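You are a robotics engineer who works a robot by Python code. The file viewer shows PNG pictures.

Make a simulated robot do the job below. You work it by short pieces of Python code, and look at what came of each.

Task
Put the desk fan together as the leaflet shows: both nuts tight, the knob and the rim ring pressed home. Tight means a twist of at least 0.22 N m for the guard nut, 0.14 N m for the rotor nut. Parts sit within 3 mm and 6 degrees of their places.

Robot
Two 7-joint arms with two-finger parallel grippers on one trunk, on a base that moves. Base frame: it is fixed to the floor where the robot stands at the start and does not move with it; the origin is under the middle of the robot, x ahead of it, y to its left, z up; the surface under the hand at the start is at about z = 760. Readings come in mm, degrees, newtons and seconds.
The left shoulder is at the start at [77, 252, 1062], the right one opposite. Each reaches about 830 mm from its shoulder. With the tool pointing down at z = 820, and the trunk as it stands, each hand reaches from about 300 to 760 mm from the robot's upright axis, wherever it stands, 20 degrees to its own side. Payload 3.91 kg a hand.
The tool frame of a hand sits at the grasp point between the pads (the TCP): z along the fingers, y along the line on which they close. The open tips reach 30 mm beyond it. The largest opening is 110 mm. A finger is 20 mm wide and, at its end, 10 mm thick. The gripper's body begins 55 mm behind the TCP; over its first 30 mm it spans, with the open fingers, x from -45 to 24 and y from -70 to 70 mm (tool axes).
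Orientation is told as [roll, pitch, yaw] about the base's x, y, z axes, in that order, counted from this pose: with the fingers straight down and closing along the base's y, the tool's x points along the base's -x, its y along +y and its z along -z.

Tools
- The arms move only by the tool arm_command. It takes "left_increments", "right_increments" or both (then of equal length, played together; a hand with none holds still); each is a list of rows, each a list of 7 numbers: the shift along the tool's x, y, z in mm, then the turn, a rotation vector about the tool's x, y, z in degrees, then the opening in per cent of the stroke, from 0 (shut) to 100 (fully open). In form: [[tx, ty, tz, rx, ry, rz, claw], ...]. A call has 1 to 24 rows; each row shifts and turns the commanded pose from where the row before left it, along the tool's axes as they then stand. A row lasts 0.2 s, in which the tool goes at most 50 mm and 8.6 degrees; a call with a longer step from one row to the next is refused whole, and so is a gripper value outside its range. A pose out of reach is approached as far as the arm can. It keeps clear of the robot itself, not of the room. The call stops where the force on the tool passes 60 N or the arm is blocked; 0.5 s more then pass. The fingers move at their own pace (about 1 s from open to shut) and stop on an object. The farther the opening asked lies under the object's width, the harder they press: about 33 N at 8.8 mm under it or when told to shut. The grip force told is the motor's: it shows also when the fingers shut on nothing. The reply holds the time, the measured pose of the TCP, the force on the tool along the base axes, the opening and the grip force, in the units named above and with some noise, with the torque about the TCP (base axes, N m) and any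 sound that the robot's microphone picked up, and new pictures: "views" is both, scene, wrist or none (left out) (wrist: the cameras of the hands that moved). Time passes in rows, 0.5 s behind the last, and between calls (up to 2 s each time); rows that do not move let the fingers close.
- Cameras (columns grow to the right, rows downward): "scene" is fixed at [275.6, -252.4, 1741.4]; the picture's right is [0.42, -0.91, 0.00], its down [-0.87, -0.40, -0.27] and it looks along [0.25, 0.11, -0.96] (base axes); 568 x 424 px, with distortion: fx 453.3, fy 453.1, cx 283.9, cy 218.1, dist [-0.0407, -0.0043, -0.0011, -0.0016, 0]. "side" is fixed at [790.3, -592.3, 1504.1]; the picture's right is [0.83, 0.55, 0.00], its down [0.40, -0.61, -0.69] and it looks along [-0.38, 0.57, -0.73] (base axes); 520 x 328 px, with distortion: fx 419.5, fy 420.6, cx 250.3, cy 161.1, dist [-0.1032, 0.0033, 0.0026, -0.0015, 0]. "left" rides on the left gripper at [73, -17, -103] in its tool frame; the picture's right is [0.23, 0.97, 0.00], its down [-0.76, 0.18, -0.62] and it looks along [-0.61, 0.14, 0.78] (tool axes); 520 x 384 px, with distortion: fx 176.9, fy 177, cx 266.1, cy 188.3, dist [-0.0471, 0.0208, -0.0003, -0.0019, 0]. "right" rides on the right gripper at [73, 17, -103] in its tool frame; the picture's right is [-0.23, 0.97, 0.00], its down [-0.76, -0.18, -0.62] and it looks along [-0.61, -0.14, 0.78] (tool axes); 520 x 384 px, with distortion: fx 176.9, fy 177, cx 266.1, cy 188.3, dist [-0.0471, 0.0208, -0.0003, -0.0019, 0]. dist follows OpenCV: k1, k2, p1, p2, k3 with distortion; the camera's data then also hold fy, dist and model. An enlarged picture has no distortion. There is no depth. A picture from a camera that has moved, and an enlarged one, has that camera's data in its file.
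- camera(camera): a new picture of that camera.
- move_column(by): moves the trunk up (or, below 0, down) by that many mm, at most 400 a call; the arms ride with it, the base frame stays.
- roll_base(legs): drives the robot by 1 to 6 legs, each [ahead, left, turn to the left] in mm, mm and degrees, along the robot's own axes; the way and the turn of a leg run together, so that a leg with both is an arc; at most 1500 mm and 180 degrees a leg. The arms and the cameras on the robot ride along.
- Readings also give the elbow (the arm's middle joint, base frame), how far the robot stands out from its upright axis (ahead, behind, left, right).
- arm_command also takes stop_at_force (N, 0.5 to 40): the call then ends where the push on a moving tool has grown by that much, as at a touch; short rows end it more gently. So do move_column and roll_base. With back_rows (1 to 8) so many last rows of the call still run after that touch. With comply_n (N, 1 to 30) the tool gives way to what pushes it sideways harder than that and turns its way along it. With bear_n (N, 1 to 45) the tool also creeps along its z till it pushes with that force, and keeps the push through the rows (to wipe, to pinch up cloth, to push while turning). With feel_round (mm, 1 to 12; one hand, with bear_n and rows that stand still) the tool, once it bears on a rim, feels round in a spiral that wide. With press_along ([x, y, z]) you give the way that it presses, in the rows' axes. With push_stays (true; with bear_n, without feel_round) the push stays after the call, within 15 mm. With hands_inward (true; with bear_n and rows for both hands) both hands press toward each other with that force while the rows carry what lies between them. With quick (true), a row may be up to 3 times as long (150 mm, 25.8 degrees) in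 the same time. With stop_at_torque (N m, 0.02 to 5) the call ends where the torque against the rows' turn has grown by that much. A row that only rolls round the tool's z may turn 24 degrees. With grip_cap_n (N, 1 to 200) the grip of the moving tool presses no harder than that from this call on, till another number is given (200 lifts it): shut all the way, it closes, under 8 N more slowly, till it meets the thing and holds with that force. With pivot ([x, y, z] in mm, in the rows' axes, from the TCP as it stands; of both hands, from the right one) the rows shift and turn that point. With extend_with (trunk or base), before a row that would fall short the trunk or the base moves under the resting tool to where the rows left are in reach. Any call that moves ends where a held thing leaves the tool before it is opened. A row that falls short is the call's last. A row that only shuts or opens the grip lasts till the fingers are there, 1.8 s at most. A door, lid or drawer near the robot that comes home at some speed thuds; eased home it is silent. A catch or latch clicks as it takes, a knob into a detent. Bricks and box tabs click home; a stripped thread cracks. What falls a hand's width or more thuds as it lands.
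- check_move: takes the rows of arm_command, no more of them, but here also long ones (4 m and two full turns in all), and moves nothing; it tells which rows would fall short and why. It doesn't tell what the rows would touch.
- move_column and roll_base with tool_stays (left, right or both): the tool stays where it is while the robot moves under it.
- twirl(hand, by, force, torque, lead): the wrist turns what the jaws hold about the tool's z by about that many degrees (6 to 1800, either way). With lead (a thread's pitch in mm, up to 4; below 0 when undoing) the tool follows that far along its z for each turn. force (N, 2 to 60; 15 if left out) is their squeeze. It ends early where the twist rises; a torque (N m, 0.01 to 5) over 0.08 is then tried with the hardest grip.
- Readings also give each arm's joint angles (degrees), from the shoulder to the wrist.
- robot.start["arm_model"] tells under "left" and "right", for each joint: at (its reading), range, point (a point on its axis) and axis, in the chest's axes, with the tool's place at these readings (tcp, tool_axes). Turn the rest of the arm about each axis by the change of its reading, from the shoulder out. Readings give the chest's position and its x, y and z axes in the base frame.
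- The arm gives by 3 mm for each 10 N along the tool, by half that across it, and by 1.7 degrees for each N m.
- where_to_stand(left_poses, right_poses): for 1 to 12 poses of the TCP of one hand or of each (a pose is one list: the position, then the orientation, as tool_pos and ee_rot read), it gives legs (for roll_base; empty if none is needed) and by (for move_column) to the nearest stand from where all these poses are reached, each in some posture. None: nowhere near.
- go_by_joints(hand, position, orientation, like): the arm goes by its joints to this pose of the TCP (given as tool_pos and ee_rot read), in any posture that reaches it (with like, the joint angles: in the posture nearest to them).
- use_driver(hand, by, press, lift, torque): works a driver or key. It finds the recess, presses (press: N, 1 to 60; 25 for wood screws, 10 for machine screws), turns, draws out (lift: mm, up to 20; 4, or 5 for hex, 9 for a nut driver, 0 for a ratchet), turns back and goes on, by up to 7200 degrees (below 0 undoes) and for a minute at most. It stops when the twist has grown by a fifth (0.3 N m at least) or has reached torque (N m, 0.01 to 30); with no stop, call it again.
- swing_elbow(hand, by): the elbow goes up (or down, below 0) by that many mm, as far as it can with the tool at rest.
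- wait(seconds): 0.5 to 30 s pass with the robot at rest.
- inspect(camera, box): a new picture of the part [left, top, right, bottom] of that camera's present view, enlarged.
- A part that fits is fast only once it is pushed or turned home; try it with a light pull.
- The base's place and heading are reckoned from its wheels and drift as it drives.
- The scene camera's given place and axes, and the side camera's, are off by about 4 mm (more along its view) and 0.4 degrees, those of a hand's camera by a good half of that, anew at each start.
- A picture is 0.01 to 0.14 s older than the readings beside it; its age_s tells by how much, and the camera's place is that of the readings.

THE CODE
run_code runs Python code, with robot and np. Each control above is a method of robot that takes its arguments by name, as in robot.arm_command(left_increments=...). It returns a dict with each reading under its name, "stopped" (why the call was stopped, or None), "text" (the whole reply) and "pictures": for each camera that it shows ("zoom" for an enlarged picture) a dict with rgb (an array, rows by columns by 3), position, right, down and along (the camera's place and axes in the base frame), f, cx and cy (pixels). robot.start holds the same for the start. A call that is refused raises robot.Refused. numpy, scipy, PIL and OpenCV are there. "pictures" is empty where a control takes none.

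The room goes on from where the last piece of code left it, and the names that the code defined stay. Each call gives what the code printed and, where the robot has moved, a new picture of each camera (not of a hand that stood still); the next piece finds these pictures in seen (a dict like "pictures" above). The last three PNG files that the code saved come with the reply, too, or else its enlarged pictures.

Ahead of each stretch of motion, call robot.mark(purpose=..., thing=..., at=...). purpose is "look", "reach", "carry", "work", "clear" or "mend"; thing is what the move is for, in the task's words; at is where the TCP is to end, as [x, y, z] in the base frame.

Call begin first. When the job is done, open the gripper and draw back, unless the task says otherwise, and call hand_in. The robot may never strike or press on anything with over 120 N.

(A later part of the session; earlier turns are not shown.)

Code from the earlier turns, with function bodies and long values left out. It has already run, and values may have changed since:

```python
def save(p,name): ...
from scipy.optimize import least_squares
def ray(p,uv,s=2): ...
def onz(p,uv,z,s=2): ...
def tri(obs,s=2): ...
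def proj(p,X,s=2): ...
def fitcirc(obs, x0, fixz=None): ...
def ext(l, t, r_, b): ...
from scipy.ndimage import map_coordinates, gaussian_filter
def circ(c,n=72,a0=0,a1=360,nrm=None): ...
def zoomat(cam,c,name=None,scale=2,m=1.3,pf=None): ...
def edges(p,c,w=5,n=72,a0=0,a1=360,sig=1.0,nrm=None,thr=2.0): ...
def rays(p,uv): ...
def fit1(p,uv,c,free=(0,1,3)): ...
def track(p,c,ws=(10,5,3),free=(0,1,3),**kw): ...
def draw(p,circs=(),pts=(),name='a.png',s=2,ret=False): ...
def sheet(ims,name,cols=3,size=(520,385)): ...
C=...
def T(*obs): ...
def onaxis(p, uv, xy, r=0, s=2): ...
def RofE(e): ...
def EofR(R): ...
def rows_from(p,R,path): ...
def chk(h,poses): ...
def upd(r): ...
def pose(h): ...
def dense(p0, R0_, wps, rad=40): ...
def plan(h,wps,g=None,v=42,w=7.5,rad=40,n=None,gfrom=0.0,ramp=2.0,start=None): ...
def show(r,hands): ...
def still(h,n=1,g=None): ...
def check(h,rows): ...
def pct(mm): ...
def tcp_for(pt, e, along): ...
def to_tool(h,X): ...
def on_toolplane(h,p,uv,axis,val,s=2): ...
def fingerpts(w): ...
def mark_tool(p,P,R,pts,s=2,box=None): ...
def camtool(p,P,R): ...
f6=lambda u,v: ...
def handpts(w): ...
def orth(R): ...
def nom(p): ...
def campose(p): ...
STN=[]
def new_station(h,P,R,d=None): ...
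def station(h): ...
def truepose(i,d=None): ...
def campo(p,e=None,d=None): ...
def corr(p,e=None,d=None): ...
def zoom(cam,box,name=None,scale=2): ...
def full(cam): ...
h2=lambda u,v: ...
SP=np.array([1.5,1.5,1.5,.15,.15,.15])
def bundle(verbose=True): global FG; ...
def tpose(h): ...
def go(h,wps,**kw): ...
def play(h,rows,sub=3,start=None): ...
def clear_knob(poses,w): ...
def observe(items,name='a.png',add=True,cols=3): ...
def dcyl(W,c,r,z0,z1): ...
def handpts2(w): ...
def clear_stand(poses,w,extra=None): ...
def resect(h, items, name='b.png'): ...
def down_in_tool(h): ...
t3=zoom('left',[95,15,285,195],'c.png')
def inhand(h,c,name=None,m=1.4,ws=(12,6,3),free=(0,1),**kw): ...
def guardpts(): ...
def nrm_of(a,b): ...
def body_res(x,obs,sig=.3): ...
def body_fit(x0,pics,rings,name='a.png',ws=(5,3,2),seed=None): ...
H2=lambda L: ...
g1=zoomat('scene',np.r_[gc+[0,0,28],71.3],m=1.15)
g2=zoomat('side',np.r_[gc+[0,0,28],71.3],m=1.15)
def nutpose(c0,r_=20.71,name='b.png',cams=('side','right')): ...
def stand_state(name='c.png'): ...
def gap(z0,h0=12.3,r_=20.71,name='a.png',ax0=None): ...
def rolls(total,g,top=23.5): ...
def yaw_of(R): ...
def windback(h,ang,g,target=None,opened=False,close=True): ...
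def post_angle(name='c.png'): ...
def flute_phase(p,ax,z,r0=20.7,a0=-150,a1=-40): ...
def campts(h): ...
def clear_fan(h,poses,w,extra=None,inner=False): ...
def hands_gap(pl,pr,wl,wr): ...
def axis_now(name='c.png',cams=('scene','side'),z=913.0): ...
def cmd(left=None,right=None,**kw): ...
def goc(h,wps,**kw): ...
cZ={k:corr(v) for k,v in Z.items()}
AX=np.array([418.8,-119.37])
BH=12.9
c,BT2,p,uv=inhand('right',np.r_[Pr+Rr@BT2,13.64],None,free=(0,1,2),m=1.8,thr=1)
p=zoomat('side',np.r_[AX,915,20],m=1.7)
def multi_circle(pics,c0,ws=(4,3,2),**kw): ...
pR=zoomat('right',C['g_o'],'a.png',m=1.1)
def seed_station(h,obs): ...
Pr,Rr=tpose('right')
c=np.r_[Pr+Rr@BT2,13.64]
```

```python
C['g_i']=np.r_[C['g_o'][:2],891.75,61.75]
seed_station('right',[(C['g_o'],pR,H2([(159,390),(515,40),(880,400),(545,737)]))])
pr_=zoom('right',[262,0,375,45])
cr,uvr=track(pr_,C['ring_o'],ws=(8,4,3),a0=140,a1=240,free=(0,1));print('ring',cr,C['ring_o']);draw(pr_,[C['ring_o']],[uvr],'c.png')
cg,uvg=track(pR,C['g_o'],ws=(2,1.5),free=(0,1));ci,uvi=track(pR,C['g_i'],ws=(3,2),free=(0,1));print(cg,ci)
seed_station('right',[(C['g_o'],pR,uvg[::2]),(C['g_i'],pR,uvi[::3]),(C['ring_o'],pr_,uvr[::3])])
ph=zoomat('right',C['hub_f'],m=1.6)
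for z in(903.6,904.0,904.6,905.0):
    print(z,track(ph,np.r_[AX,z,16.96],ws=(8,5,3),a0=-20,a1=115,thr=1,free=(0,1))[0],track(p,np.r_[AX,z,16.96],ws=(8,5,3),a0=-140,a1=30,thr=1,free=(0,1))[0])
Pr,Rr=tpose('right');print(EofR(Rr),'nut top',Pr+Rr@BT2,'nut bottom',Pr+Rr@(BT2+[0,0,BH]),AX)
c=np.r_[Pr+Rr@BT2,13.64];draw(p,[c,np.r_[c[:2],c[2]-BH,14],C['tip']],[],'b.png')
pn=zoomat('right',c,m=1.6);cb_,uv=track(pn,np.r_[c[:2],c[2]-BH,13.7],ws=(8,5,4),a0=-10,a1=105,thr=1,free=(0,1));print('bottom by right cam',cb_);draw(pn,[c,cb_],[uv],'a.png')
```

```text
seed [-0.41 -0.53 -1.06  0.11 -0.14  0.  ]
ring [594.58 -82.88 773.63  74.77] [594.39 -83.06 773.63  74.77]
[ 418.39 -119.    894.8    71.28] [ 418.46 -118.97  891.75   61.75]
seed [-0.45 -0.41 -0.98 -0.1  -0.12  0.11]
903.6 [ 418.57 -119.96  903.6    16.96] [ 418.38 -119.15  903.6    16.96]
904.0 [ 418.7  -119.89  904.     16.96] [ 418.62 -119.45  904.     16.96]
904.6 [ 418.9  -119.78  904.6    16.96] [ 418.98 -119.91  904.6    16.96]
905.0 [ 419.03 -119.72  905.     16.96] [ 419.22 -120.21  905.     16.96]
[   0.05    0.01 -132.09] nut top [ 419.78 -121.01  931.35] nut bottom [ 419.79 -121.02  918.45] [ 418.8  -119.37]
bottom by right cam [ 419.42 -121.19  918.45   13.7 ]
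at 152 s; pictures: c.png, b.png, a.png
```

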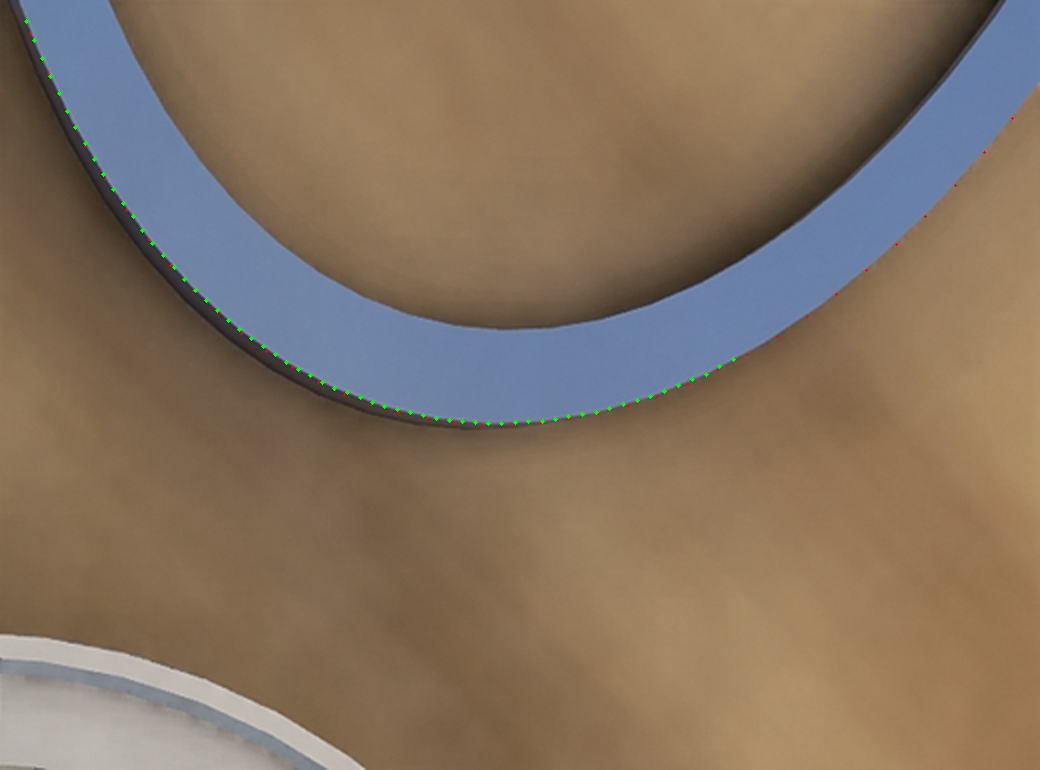

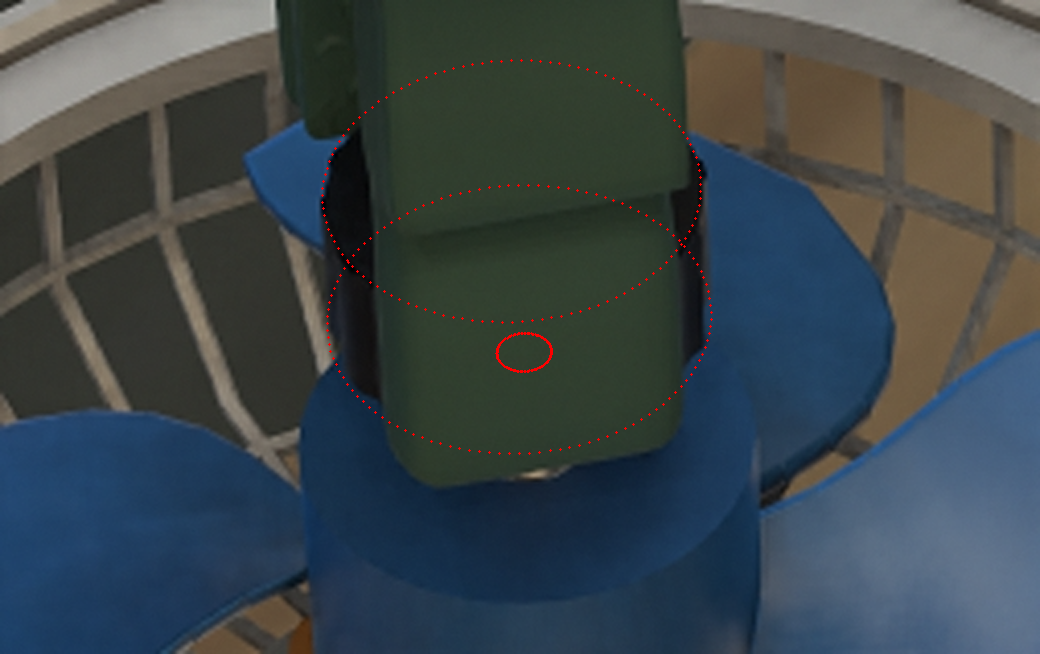

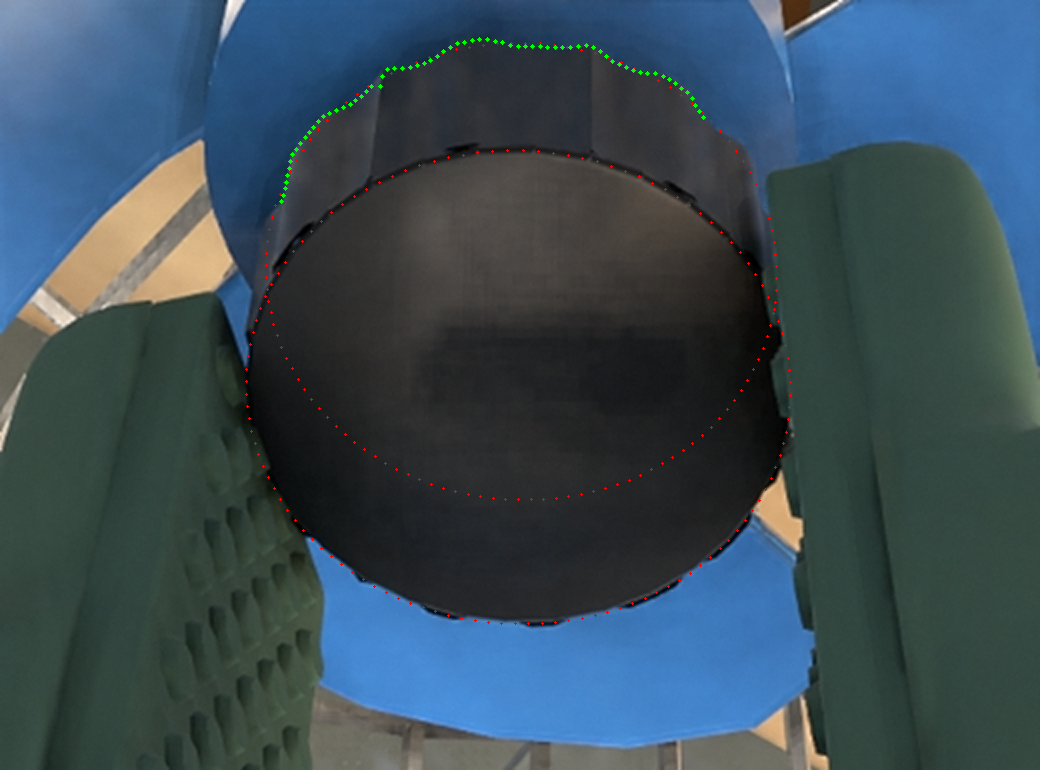

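```python
C['hub_f']=np.array([418.85,-119.8,904.5,16.96])
Pr,Rr=tpose('right');d=np.array([-.9,1.6,0]);BT=BT2
path=[(Pr+d+[0,0,-z],Rr,0) for z in(1,2.5,4,6,8,10,12,14,16)]
robot.mark(purpose='carry',thing='rotor nut',at=[float(x) for x in Pr+d-[0,0,8]])
r=cmd(right=rows_from(Pr,Rr,path),stop_at_force=4)
def refix(h='right',ring=False):
    # pose from the rear guard's rim (inner edge has the contrast)
    p=zoomat(h,C['g_o'],m=1.1)
    ci,uvi=track(p,C['g_i'],ws=(6,4,2),free=(0,1,2));seed_station(h,[(C['g_i'],p,uvi[::2])])
    cg,uvg=track(p,C['g_o'],ws=(2,1.5),free=(0,1));ci,uvi=track(p,C['g_i'],ws=(3,2),free=(0,1))
    seed_station(h,[(C['g_o'],p,uvg[::2]),(C['g_i'],p,uvi[::2])]);draw(p,[C['g_o'],C['g_i']],[uvg,uvi],'c.png')
refix()
Pr,Rr=tpose('right');c,BT2,pn,uv=inhand('right',np.r_[Pr+Rr@BT,13.64],'a.png',free=(0,1,2),m=1.8,thr=1);print(c,BT2,'bottom',c[2]-BH)
xh=body_fit(np.r_[c[:3],0,0],[pn],[(0,13.64)],name=None,ws=(3,2))
```

```text
t 154.0 stopped: stopped in row 8 (right hand): the force on the tool changed by as much as was asked; the commanded pose now lies on the row's line, as far along as the tool got
right pos [416.5, -121.4, 946.4] rot [0.1, 0.0, -132.3] F [0.9, -2.5, 0.4] T [-0.04, -0.03, -0.01] w 26.6 gf 32.7 q [-41.0, 144.3, 84.0, 120.3, 103.8, -86.7, -144.3]
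  > right joints allow a turn about the tool's z of: [320.0, -30.0]
  > stopped in row 8 (right hand): the force on the tool changed by as much as was asked; the commanded pose now lies on the row's line, as far along as the tool got
   cmd right [ 416.5 -121.4  946.4] resid [0. 0. 0.]
seed [ 0.43  0.32 -0.51 -0.11 -0.07 -0.  ]
seed [ 0.48  0.31 -0.5  -0.08 -0.05 -0.  ]
[ 418.35 -119.5   920.54   13.64] [ 2.11 -0.14 25.36] bottom 907.6430807922342
body [ 418.45 -119.43  920.78   -0.67    0.76] med 0.08909462605333784
at 154 s; pictures: scene, right, side, c.png, a.png
```

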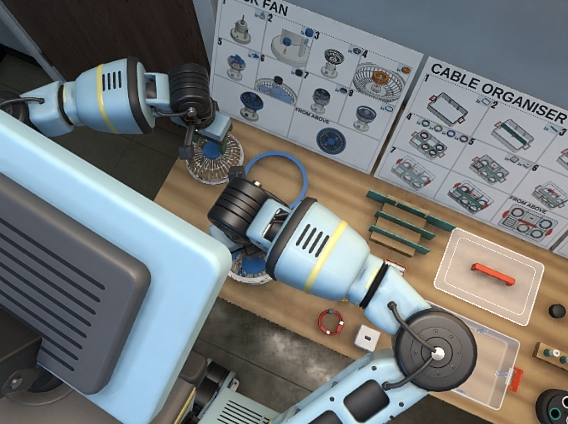

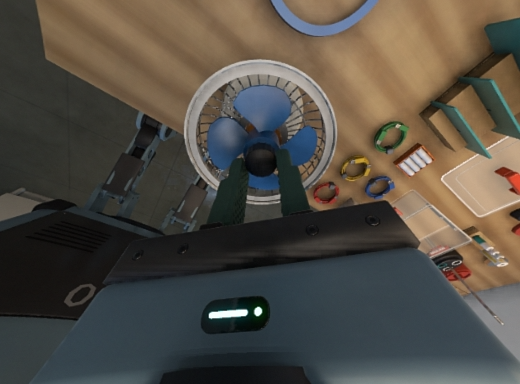

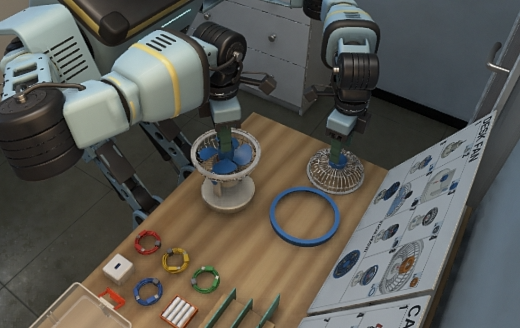

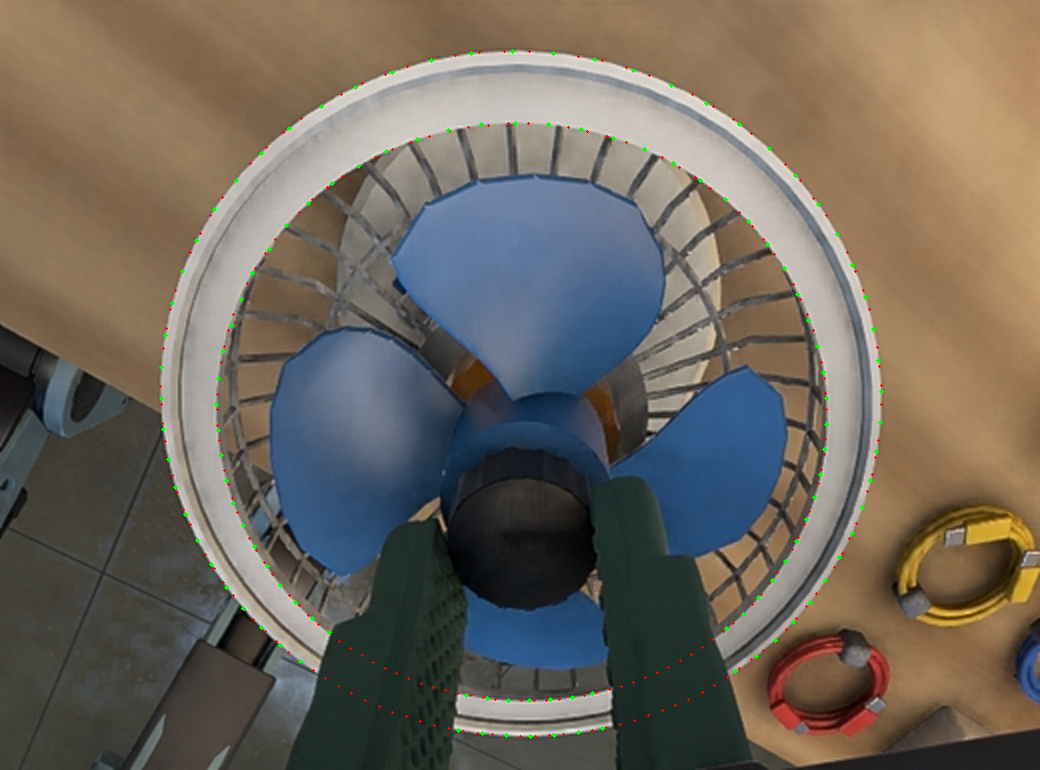

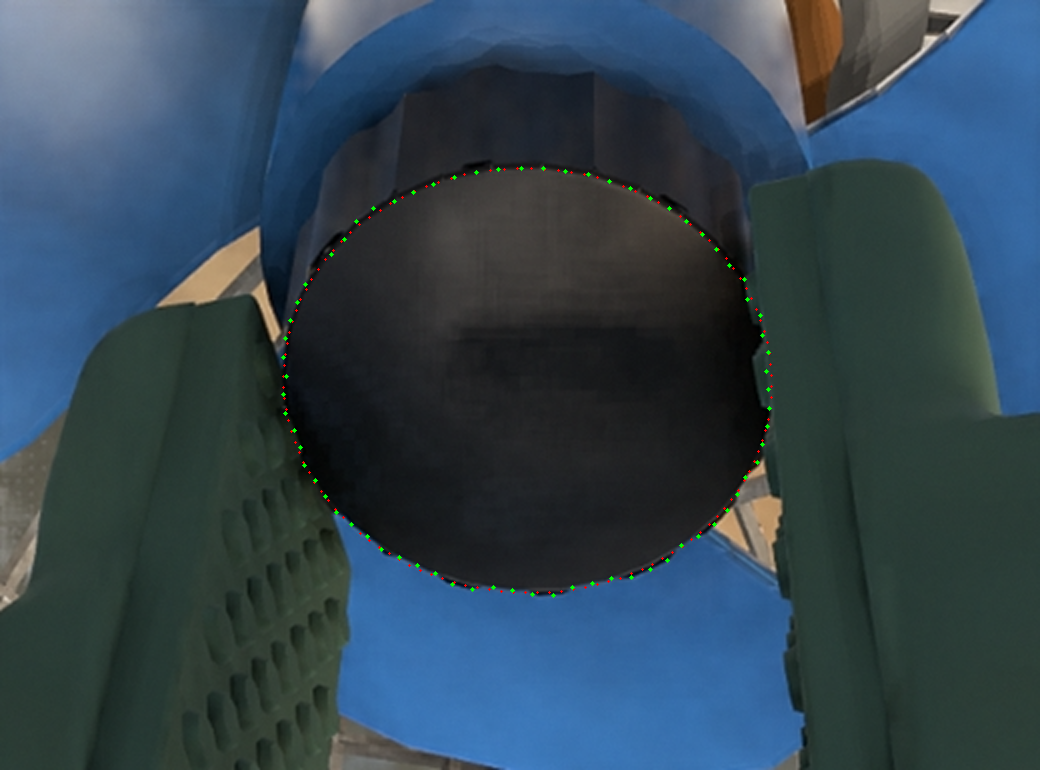

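```python
def hubgap(z0,name='a.png'):
    # nut's lower edge against the hub's top, in the side camera
    p=zoomat('side',np.r_[AX,909,17],m=1.8)
    ch,uv0=track(p,np.r_[AX,904.5,16.96],ws=(14,7,4),free=(0,1),a0=-140,a1=30,thr=1)
    cb,uv2=track(p,np.r_[ch[:2],z0,13.8],ws=(10,6,4),free=(2,),a0=-105,a1=-5,thr=1)
    draw(p,[ch,cb,np.r_[ch[:2],cb[2]+BH,13.7]],[uv0,uv2],name)
    print('hub',ch[:2],'nut bottom',round(cb[2],2),'gap',round(cb[2]-904.5,2),len(uv2));return ch[:2],cb[2]
BT=BT2;Pr,Rr=tpose('right')
robot.mark(purpose='work',thing='rotor nut',at=[float(x) for x in Pr-[0,0,1]])
r=cmd(right=rolls(290,0,20.),pivot=[2.2,0.,30.],bear_n=3,stop_at_torque=0.12)
a_,zb=hubgap(907.0)
```

```text
t 158.1 stopped: None
right pos [420.2, -121.4, 946.0] rot [0.3, -0.4, -62.3] F [3.1, -2.0, 3.6] T [-0.05, -0.03, 0.02] w 26.6 gf 32.7 q [-25.6, 147.8, 66.5, 120.1, 111.4, -73.2, 141.2]
  > right joints allow a turn about the tool's z of: [30.0, -320.0]
   cmd right [ 420.2 -121.4  946. ] resid [0. 0. 0.]
hub [ 417.16 -118.77] nut bottom 908.29 gap 3.79 58
at 158 s; pictures: scene, right, side, a.png
```

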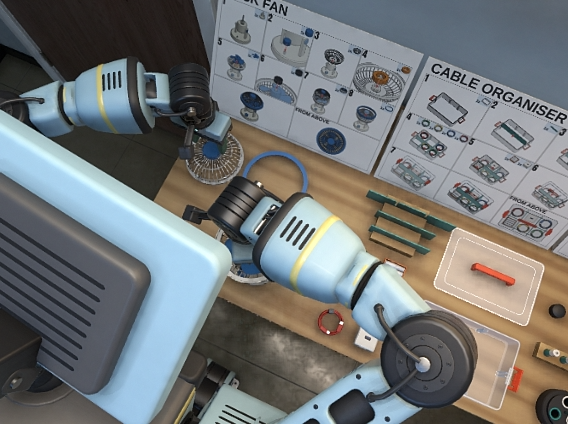

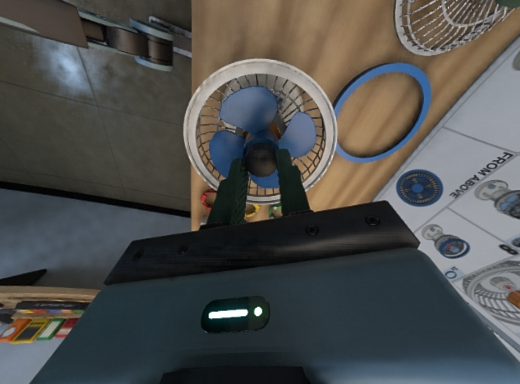

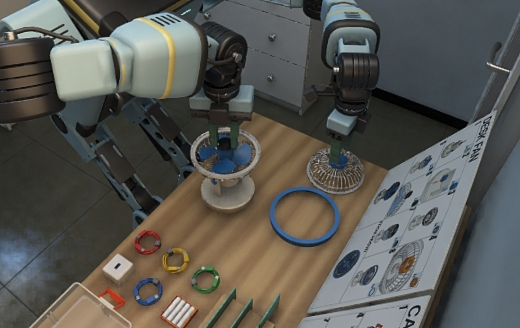

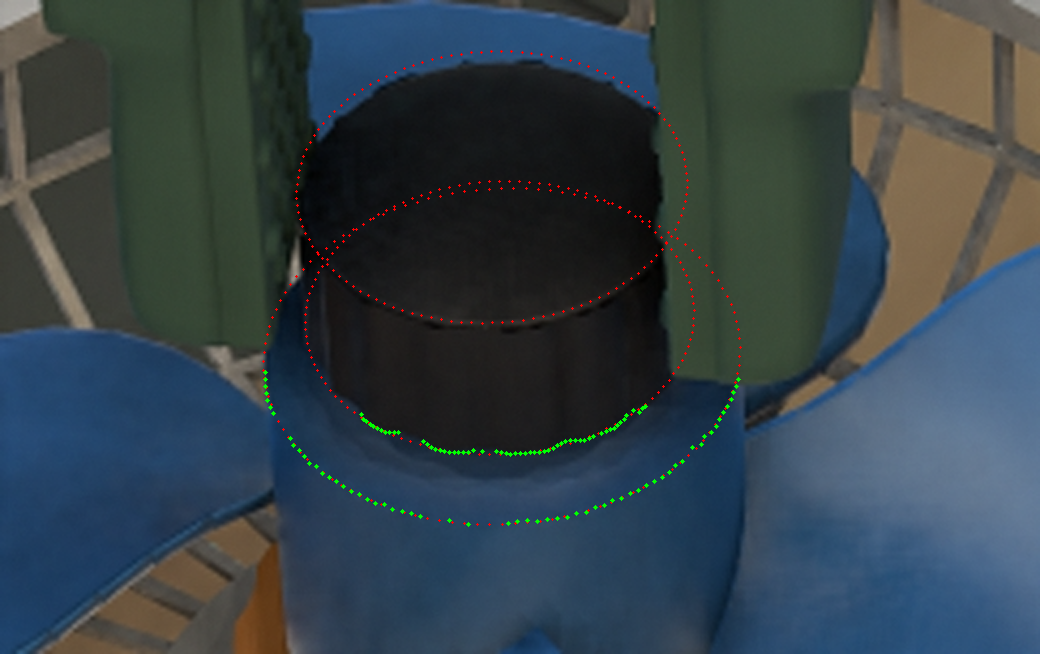

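```python
def rim_now(c0=None):
    c0=np.array(c0 if c0 is not None else C['g_o'][:2])
    p=zoomat('side',np.r_[c0,894.8,71.3],m=1.12)
    ci,_=track(p,np.r_[c0,891.75,61.75],ws=(8,4,2),free=(0,1),a0=-140,a1=40)
    co,uv=track(p,np.r_[ci[:2],894.8,71.28],ws=(3,2,2),free=(0,1))
    x=body_fit(np.r_[co[:3],0,0],[p],[(0,71.28)],name=None,ws=(2,))
    print('rim',ci,co);C['g_o'][:2]=co[:2];C['g_i'][:2]=co[:2];return co
def nut_top(z0,name='a.png'):
    rim_now();refix()
    Pr,Rr=tpose('right');c0=np.r_[C['g_o'][:2]+[.4,-.15],z0,13.64]
    pr_=zoomat('right',c0,m=1.8);ps_=zoomat('side',c0,m=1.8)
    c,uv=track(pr_,c0,ws=(14,7,3),free=(0,1),thr=1);c,uv=track(pr_,c,ws=(4,3),free=(0,1,2),thr=1)
    c2,uv2=track(ps_,c,ws=(8,5,3),free=(0,1),thr=1,a0=70,a1=175)
    print('right',c,'in tool',(c[:3]-Pr)@Rr,'side',c2)
    x=body_fit(np.r_[c[:3],0,0],[pr_],[(0,13.64)],name=None,ws=(3,))
    sheet([draw(pr_,[c],[uv],ret=True),draw(ps_,[c],[uv2],ret=True)],name,2,(780,578));return c
c=nut_top(920.3)
```

```text
body [ 416.73 -118.8   894.91   -0.27    0.24] med 0.028928088704068097
rim [ 416.55 -118.58  891.75   61.75] [ 416.53 -118.55  894.8    71.28]
seed [ 1.96  1.45 -5.2  -0.12 -0.12 -0.  ]
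seed [ 2.07  1.54 -5.79 -0.44  0.02 -0.  ]
right [ 417.52 -118.91  920.07   13.64] in tool [ 3.32 -3.79 20.09] side [ 417.16 -118.56  920.07   13.64]
body [ 417.47 -118.87  920.27   -1.25    0.32] med 0.10294090192088173
at 158 s; pictures: c.png, a.png
```

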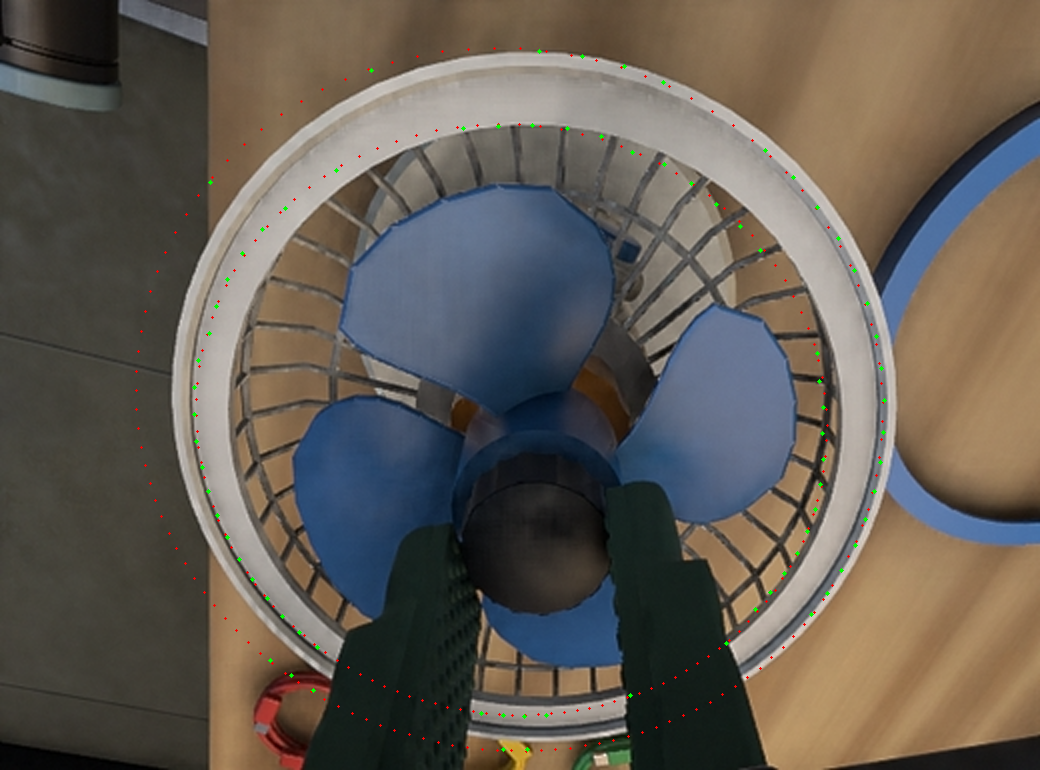

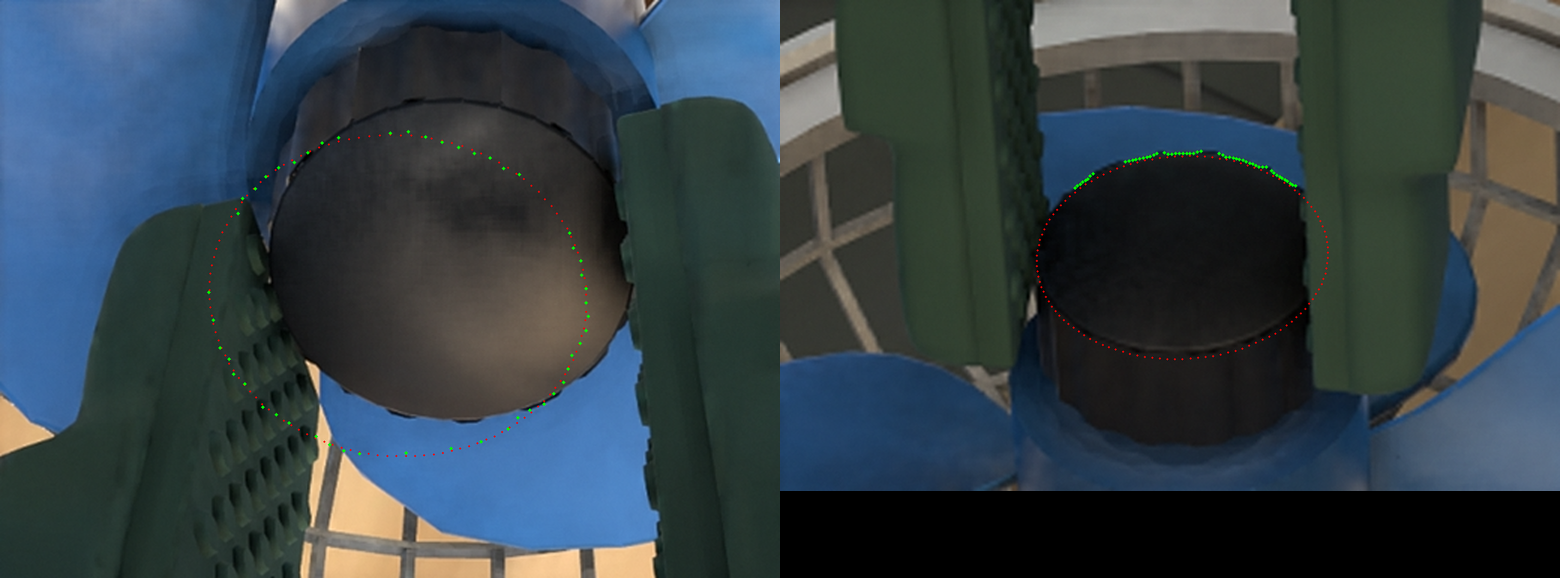

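```python
def score_station(h,p,circs,d):
    q=corr(p,None,d);img=p.get('_g')
    if img is None:
        g=gaussian_filter(np.asarray(p['rgb'],float),(1.2,1.2,0));gy,gx=np.gradient(g,axis=(0,1));img=np.sqrt((gx**2+gy**2).sum(2));p['_g']=img
    s=0
    for c in circs:
        uv=proj(q,circ(c,90),1);s+=np.minimum(map_coordinates(img,[uv[:,1],uv[:,0]],order=1),25).mean()
    return s
def refix(h='right',name='c.png'):
    s=station(h);STN[s]['d']=np.zeros(6);p=zoomat(h,C['g_o'],m=1.15)
    G=np.arange(-5,5.1,.7)
    best=max(((score_station(h,p,[C['g_o'],C['g_i']],np.array([x,y,z,0,0,0.])),x,y,z) for x in G for y in G for z in(-2.4,-1.2,0,1.2,2.4)))
    STN[s]['d']=np.array([*best[1:],0,0,0.])
    for w in(2.5,1.5):
        uvg=edges(p,C['g_o'],w);uvi=edges(p,C['g_i'],w+.5)
        cg,f=fit1(p,uvg,C['g_o'],(0,1));uvg=uvg[np.abs(f)<.45];ci,f=fit1(p,uvi,C['g_i'],(0,1));uvi=uvi[np.abs(f)<.45]
        seed_station(h,[(C['g_o'],p,uvg),(C['g_i'],p,uvi)])
    if name: draw(p,[C['g_o'],C['g_i']],[uvg,uvi],name)
c=nut_top(920.3)
```

```text
body [ 416.74 -118.81  894.96   -0.27    0.25] med 0.03119140313901486
rim [ 416.52 -118.56  891.75   61.75] [ 416.52 -118.53  894.8    71.28]
seed [-2.03  0.41 -0.91  0.35  0.32  0.  ]
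seed [-2.05  0.37 -0.91  0.39  0.31  0.  ]
right [ 417.06 -119.19  919.57   13.64] in tool [ 2.09 -0.2  25.52] side [ 416.83 -118.14  919.57   13.64]
body [ 417.05 -119.15  919.66   -1.32   -0.29] med 0.12496782308215275
at 158 s; pictures: c.png, a.png
```

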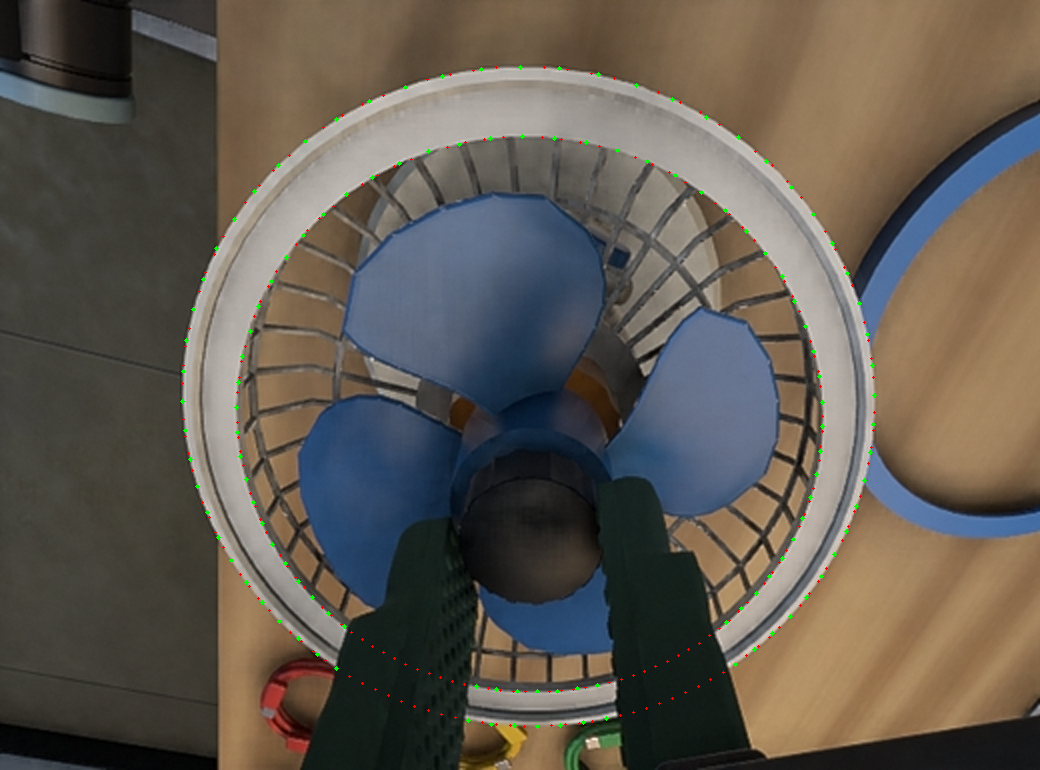

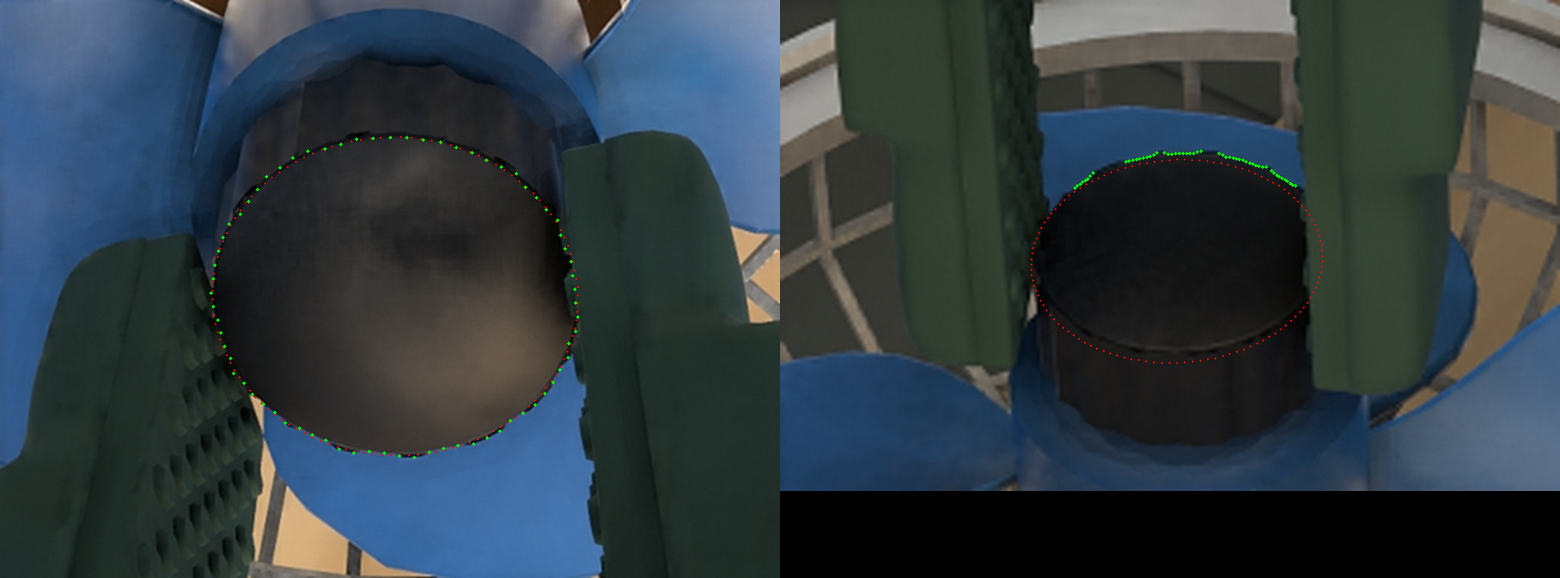

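```python
Pr,Rr=tpose('right')
robot.mark(purpose='work',thing='rotor nut',at=[417.5,-119.,941.])
r=cmd(right=windback('right',290,pct(39),np.r_[417.6,-119.1,941.6],close=False))
c=nut_top(920.0);print(tpose('right')[0])
AX=C['g_o'][:2]+[.4,-.15];a_,zb=hubgap(907.7,'b.png')
```

```text
t 162.8 stopped: None
right pos [417.7, -119.0, 942.0] rot [0.2, -0.1, -131.8] F [0.0, 0.1, 0.3] T [0.0, 0.01, 0.0] w 38.6 gf 0.0 q [-47.1, 144.5, 89.5, 120.1, 100.6, -90.8, -143.6]
  > right joints allow a turn about the tool's z of: [320.0, -30.0]
   cmd right [ 419.67 -119.49  942.49] resid [-1.97  0.49 -0.49]
body [ 417.71 -119.72  894.7     0.      0.03] med 0.03506651051558714
rim [ 417.81 -119.83  891.75   61.75] [ 417.76 -119.79  894.8    71.28]
seed [-0.26 -0.16 -0.13 -0.11 -0.07 -0.  ]
seed [-0.29 -0.15 -0.13 -0.12 -0.09 -0.  ]
right [ 418.36 -119.79  920.48   13.64] in tool [ 0.2  1.  21.4] side [ 418.63 -119.99  920.48   13.64]
body [ 418.73 -119.53  921.35   -1.26   -0.59] med 0.0966094929591598
[ 417.41 -119.15  941.87]
hub [ 418.3  -119.89] nut bottom 908.27 gap 3.77 20
at 163 s; pictures: scene, right, side, c.png, a.png, b.png
```

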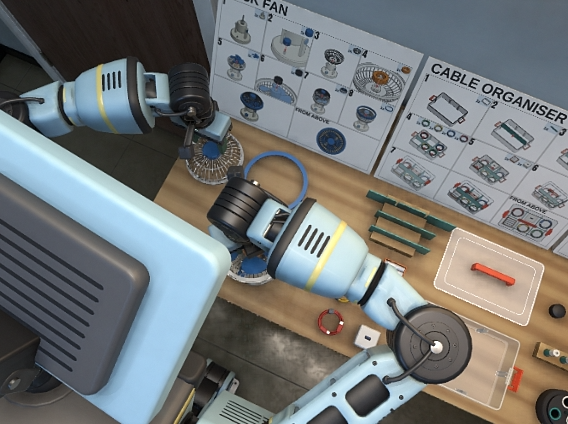

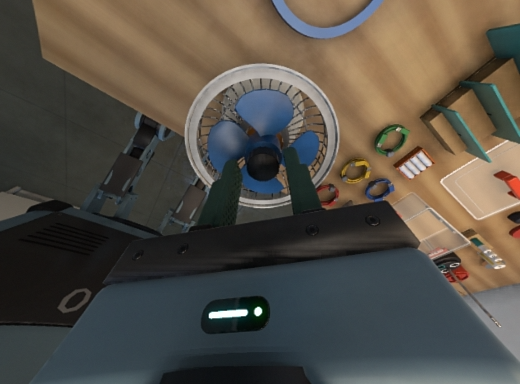

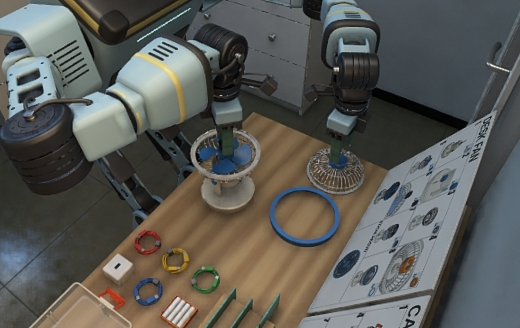

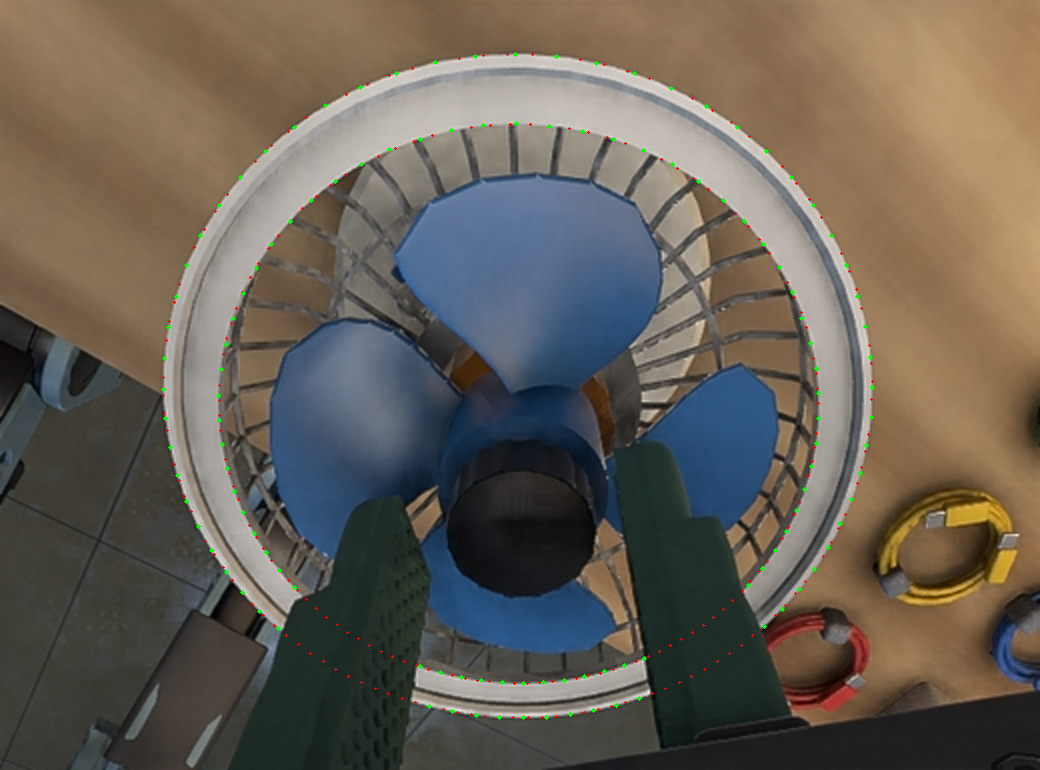

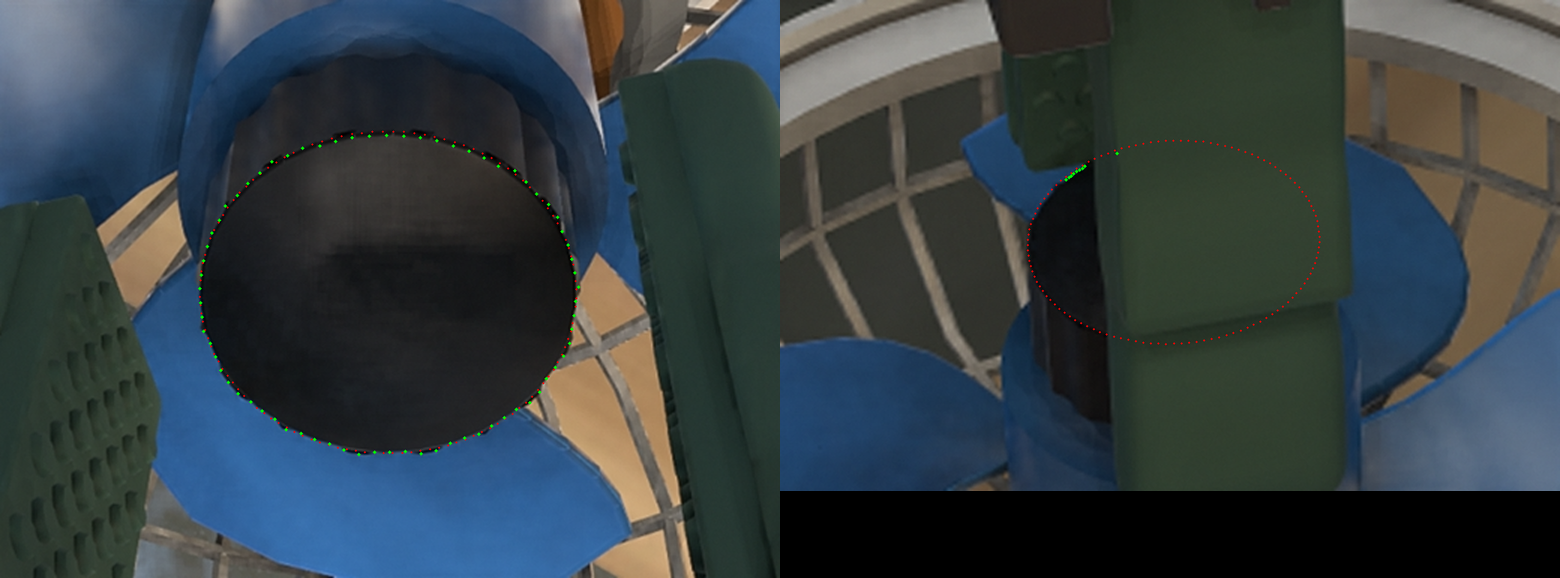

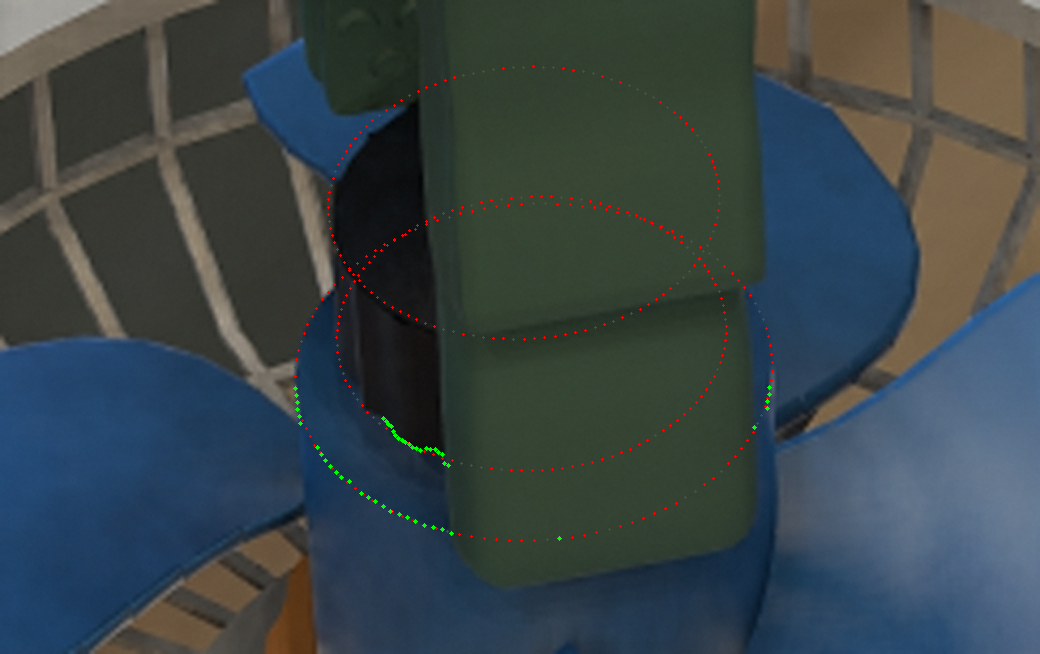

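```python
Pr,Rr=tpose('right')
rows=rows_from(Pr,Rr,[(Pr+[1.2,-1.0,0],Rr,pct(39))])+still('right',1,0)
r=cmd(right=rows)
r=cmd(right=rolls(290,0,21.),bear_n=6,stop_at_torque=0.12)
rim_now();AX=C['g_o'][:2]+[.4,-.15];a_,zb=hubgap(907.6,'b.png')
```

```text
t 163.9 stopped: None
right pos [419.0, -118.0, 942.3] rot [0.2, -0.1, -131.8] F [-0.7, 0.1, -0.1] T [-0.03, 0.02, -0.01] w 26.9 gf 33.0 q [-47.1, 144.4, 89.4, 119.9, 100.6, -90.7, -143.8]
  > right joints allow a turn about the tool's z of: [320.0, -30.0]
   cmd right [ 420.86 -120.5   942.5 ] resid [-1.86  2.5  -0.2 ]
t 168.0 stopped: None
right pos [418.1, -119.3, 941.8] rot [-0.1, 0.1, -62.1] F [-1.7, 1.6, 6.7] T [-0.06, 0.04, 0.01] w 26.9 gf 33.0 q [-27.8, 147.6, 67.4, 119.9, 110.2, -73.5, 141.5]
  > right joints allow a turn about the tool's z of: [30.0, -320.0]
   cmd right [ 418.1 -119.3  941.8] resid [0. 0. 0.]
body [ 417.72 -119.72  894.63    0.01    0.  ] med 0.029378200728919078
rim [ 417.86 -119.88  891.75   61.75] [ 417.82 -119.84  894.8    71.28]
hub [ 418.35 -119.95] nut bottom 907.59 gap 3.09 72
at 168 s; pictures: scene, right, side, b.png
```

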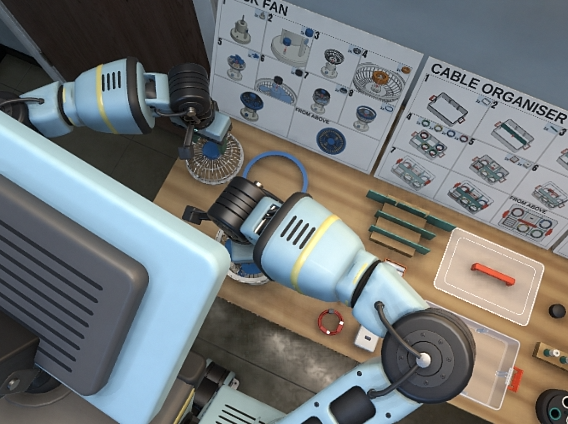

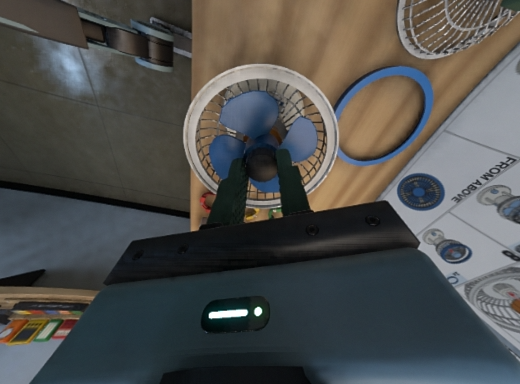

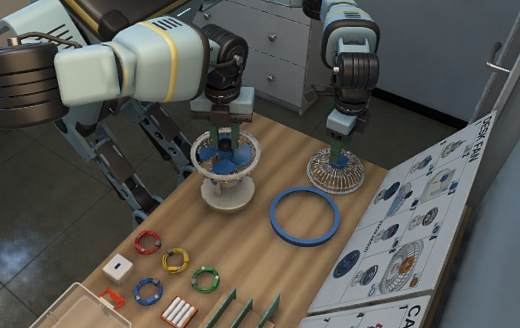

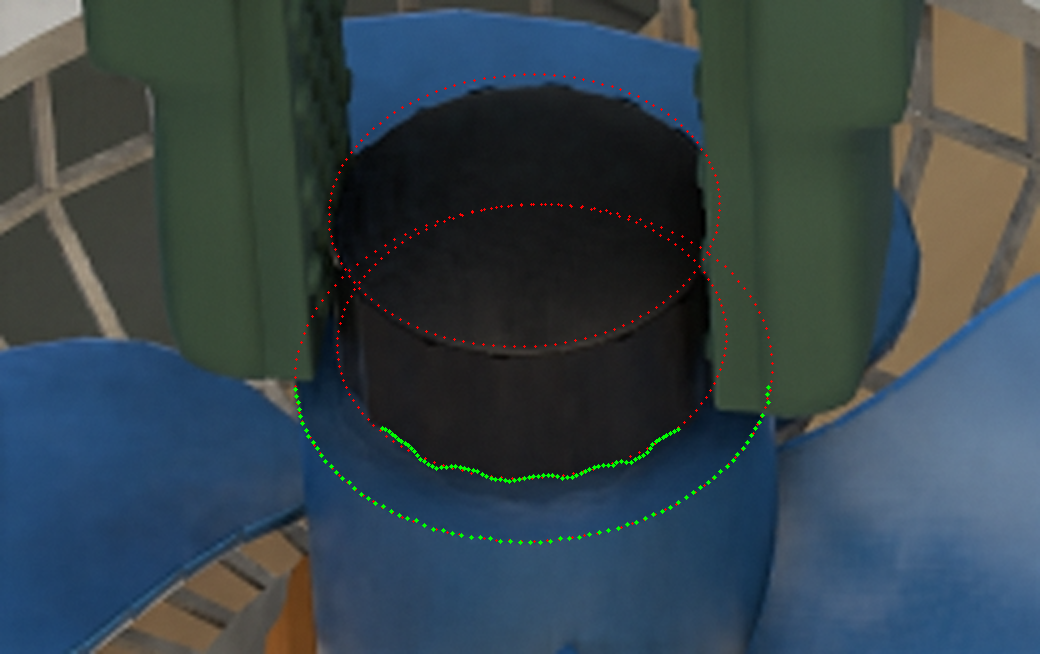

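```python
for i in range(2):
    r=cmd(right=windback('right',290,pct(38)))
    if r['stopped'] or r['right_gripper_width']<24: break
    r=cmd(right=rolls(290,0,21.),bear_n=6,stop_at_torque=0.12)
    rim_now();AX=C['g_o'][:2]+[.4,-.15];a_,zb=hubgap(zb-.8,'b.png')
    if r['stopped']: break
```

```text
t 172.6 stopped: None
right pos [419.2, -119.1, 939.9] rot [0.3, -0.2, -132.0] F [-0.8, 0.6, -0.1] T [-0.03, 0.01, 0.02] w 27.0 gf 33.5 q [-46.6, 144.6, 87.5, 120.0, 100.3, -89.3, -143.8]
  > right joints allow a turn about the tool's z of: [320.0, -30.0]
   cmd right [ 418.1 -119.3  941.8] resid [ 1.1  0.2 -1.9]
t 176.8 stopped: None
right pos [419.1, -118.6, 937.5] rot [-0.1, -0.1, -61.7] F [-2.3, 1.1, 4.9] T [0.04, 0.04, 0.0] w 27.0 gf 32.7 q [-29.0, 147.7, 67.5, 120.0, 109.1, -73.5, 141.8]
  > right joints allow a turn about the tool's z of: [30.0, -320.0]
   cmd right [ 419.1 -118.6  937.5] resid [0. 0. 0.]
body [ 417.88 -119.79  894.73   -0.02    0.05] med 0.03331897676698096
rim [ 417.94 -119.85  891.75   61.75] [ 417.91 -119.83  894.8    71.28]
hub [ 418.51 -119.99] nut bottom 906.89 gap 2.39 72
t 181.3 stopped: None
right pos [417.9, -119.0, 934.6] rot [0.3, 0.0, -131.7] F [-0.3, -0.4, 0.6] T [-0.04, 0.11, 0.02] w 26.7 gf 32.4 q [-44.6, 144.5, 86.1, 120.1, 101.2, -88.3, -144.0]
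  > right joints allow a turn about the tool's z of: [320.0, -30.0]
   cmd right [ 419.1 -118.6  937.5] resid [-1.2 -0.4 -2.9]
t 184.6 stopped: stopped in row 12 (right hand): the torque grew by the amount asked; the commanded pose is now the measured one
right pos [418.1, -119.7, 935.6] rot [0.0, 0.3, 28.5] F [0.4, -0.9, -0.5] T [-0.05, -0.02, -0.11] w 26.7 gf 32.5 q [-29.3, 147.3, 68.8, 119.9, 109.1, -74.7, 51.5]
  > right joints allow a turn about the tool's z of: [120.0, -220.0]
  > stopped in row 12 (right hand): the torque grew by the amount asked; the commanded pose is now the measured one
   cmd right [ 418.1 -119.7  935.6] resid [0. 0. 0.]
body [ 417.89 -119.99  894.63    0.      0.01] med 0.03390427808565958
rim [ 418.03 -120.16  891.75   61.75] [ 417.99 -120.12  894.8    71.28]
hub [ 418.72 -120.26] nut bottom 906.0 gap 1.5 9
at 185 s; pictures: scene, right, side, b.png
```

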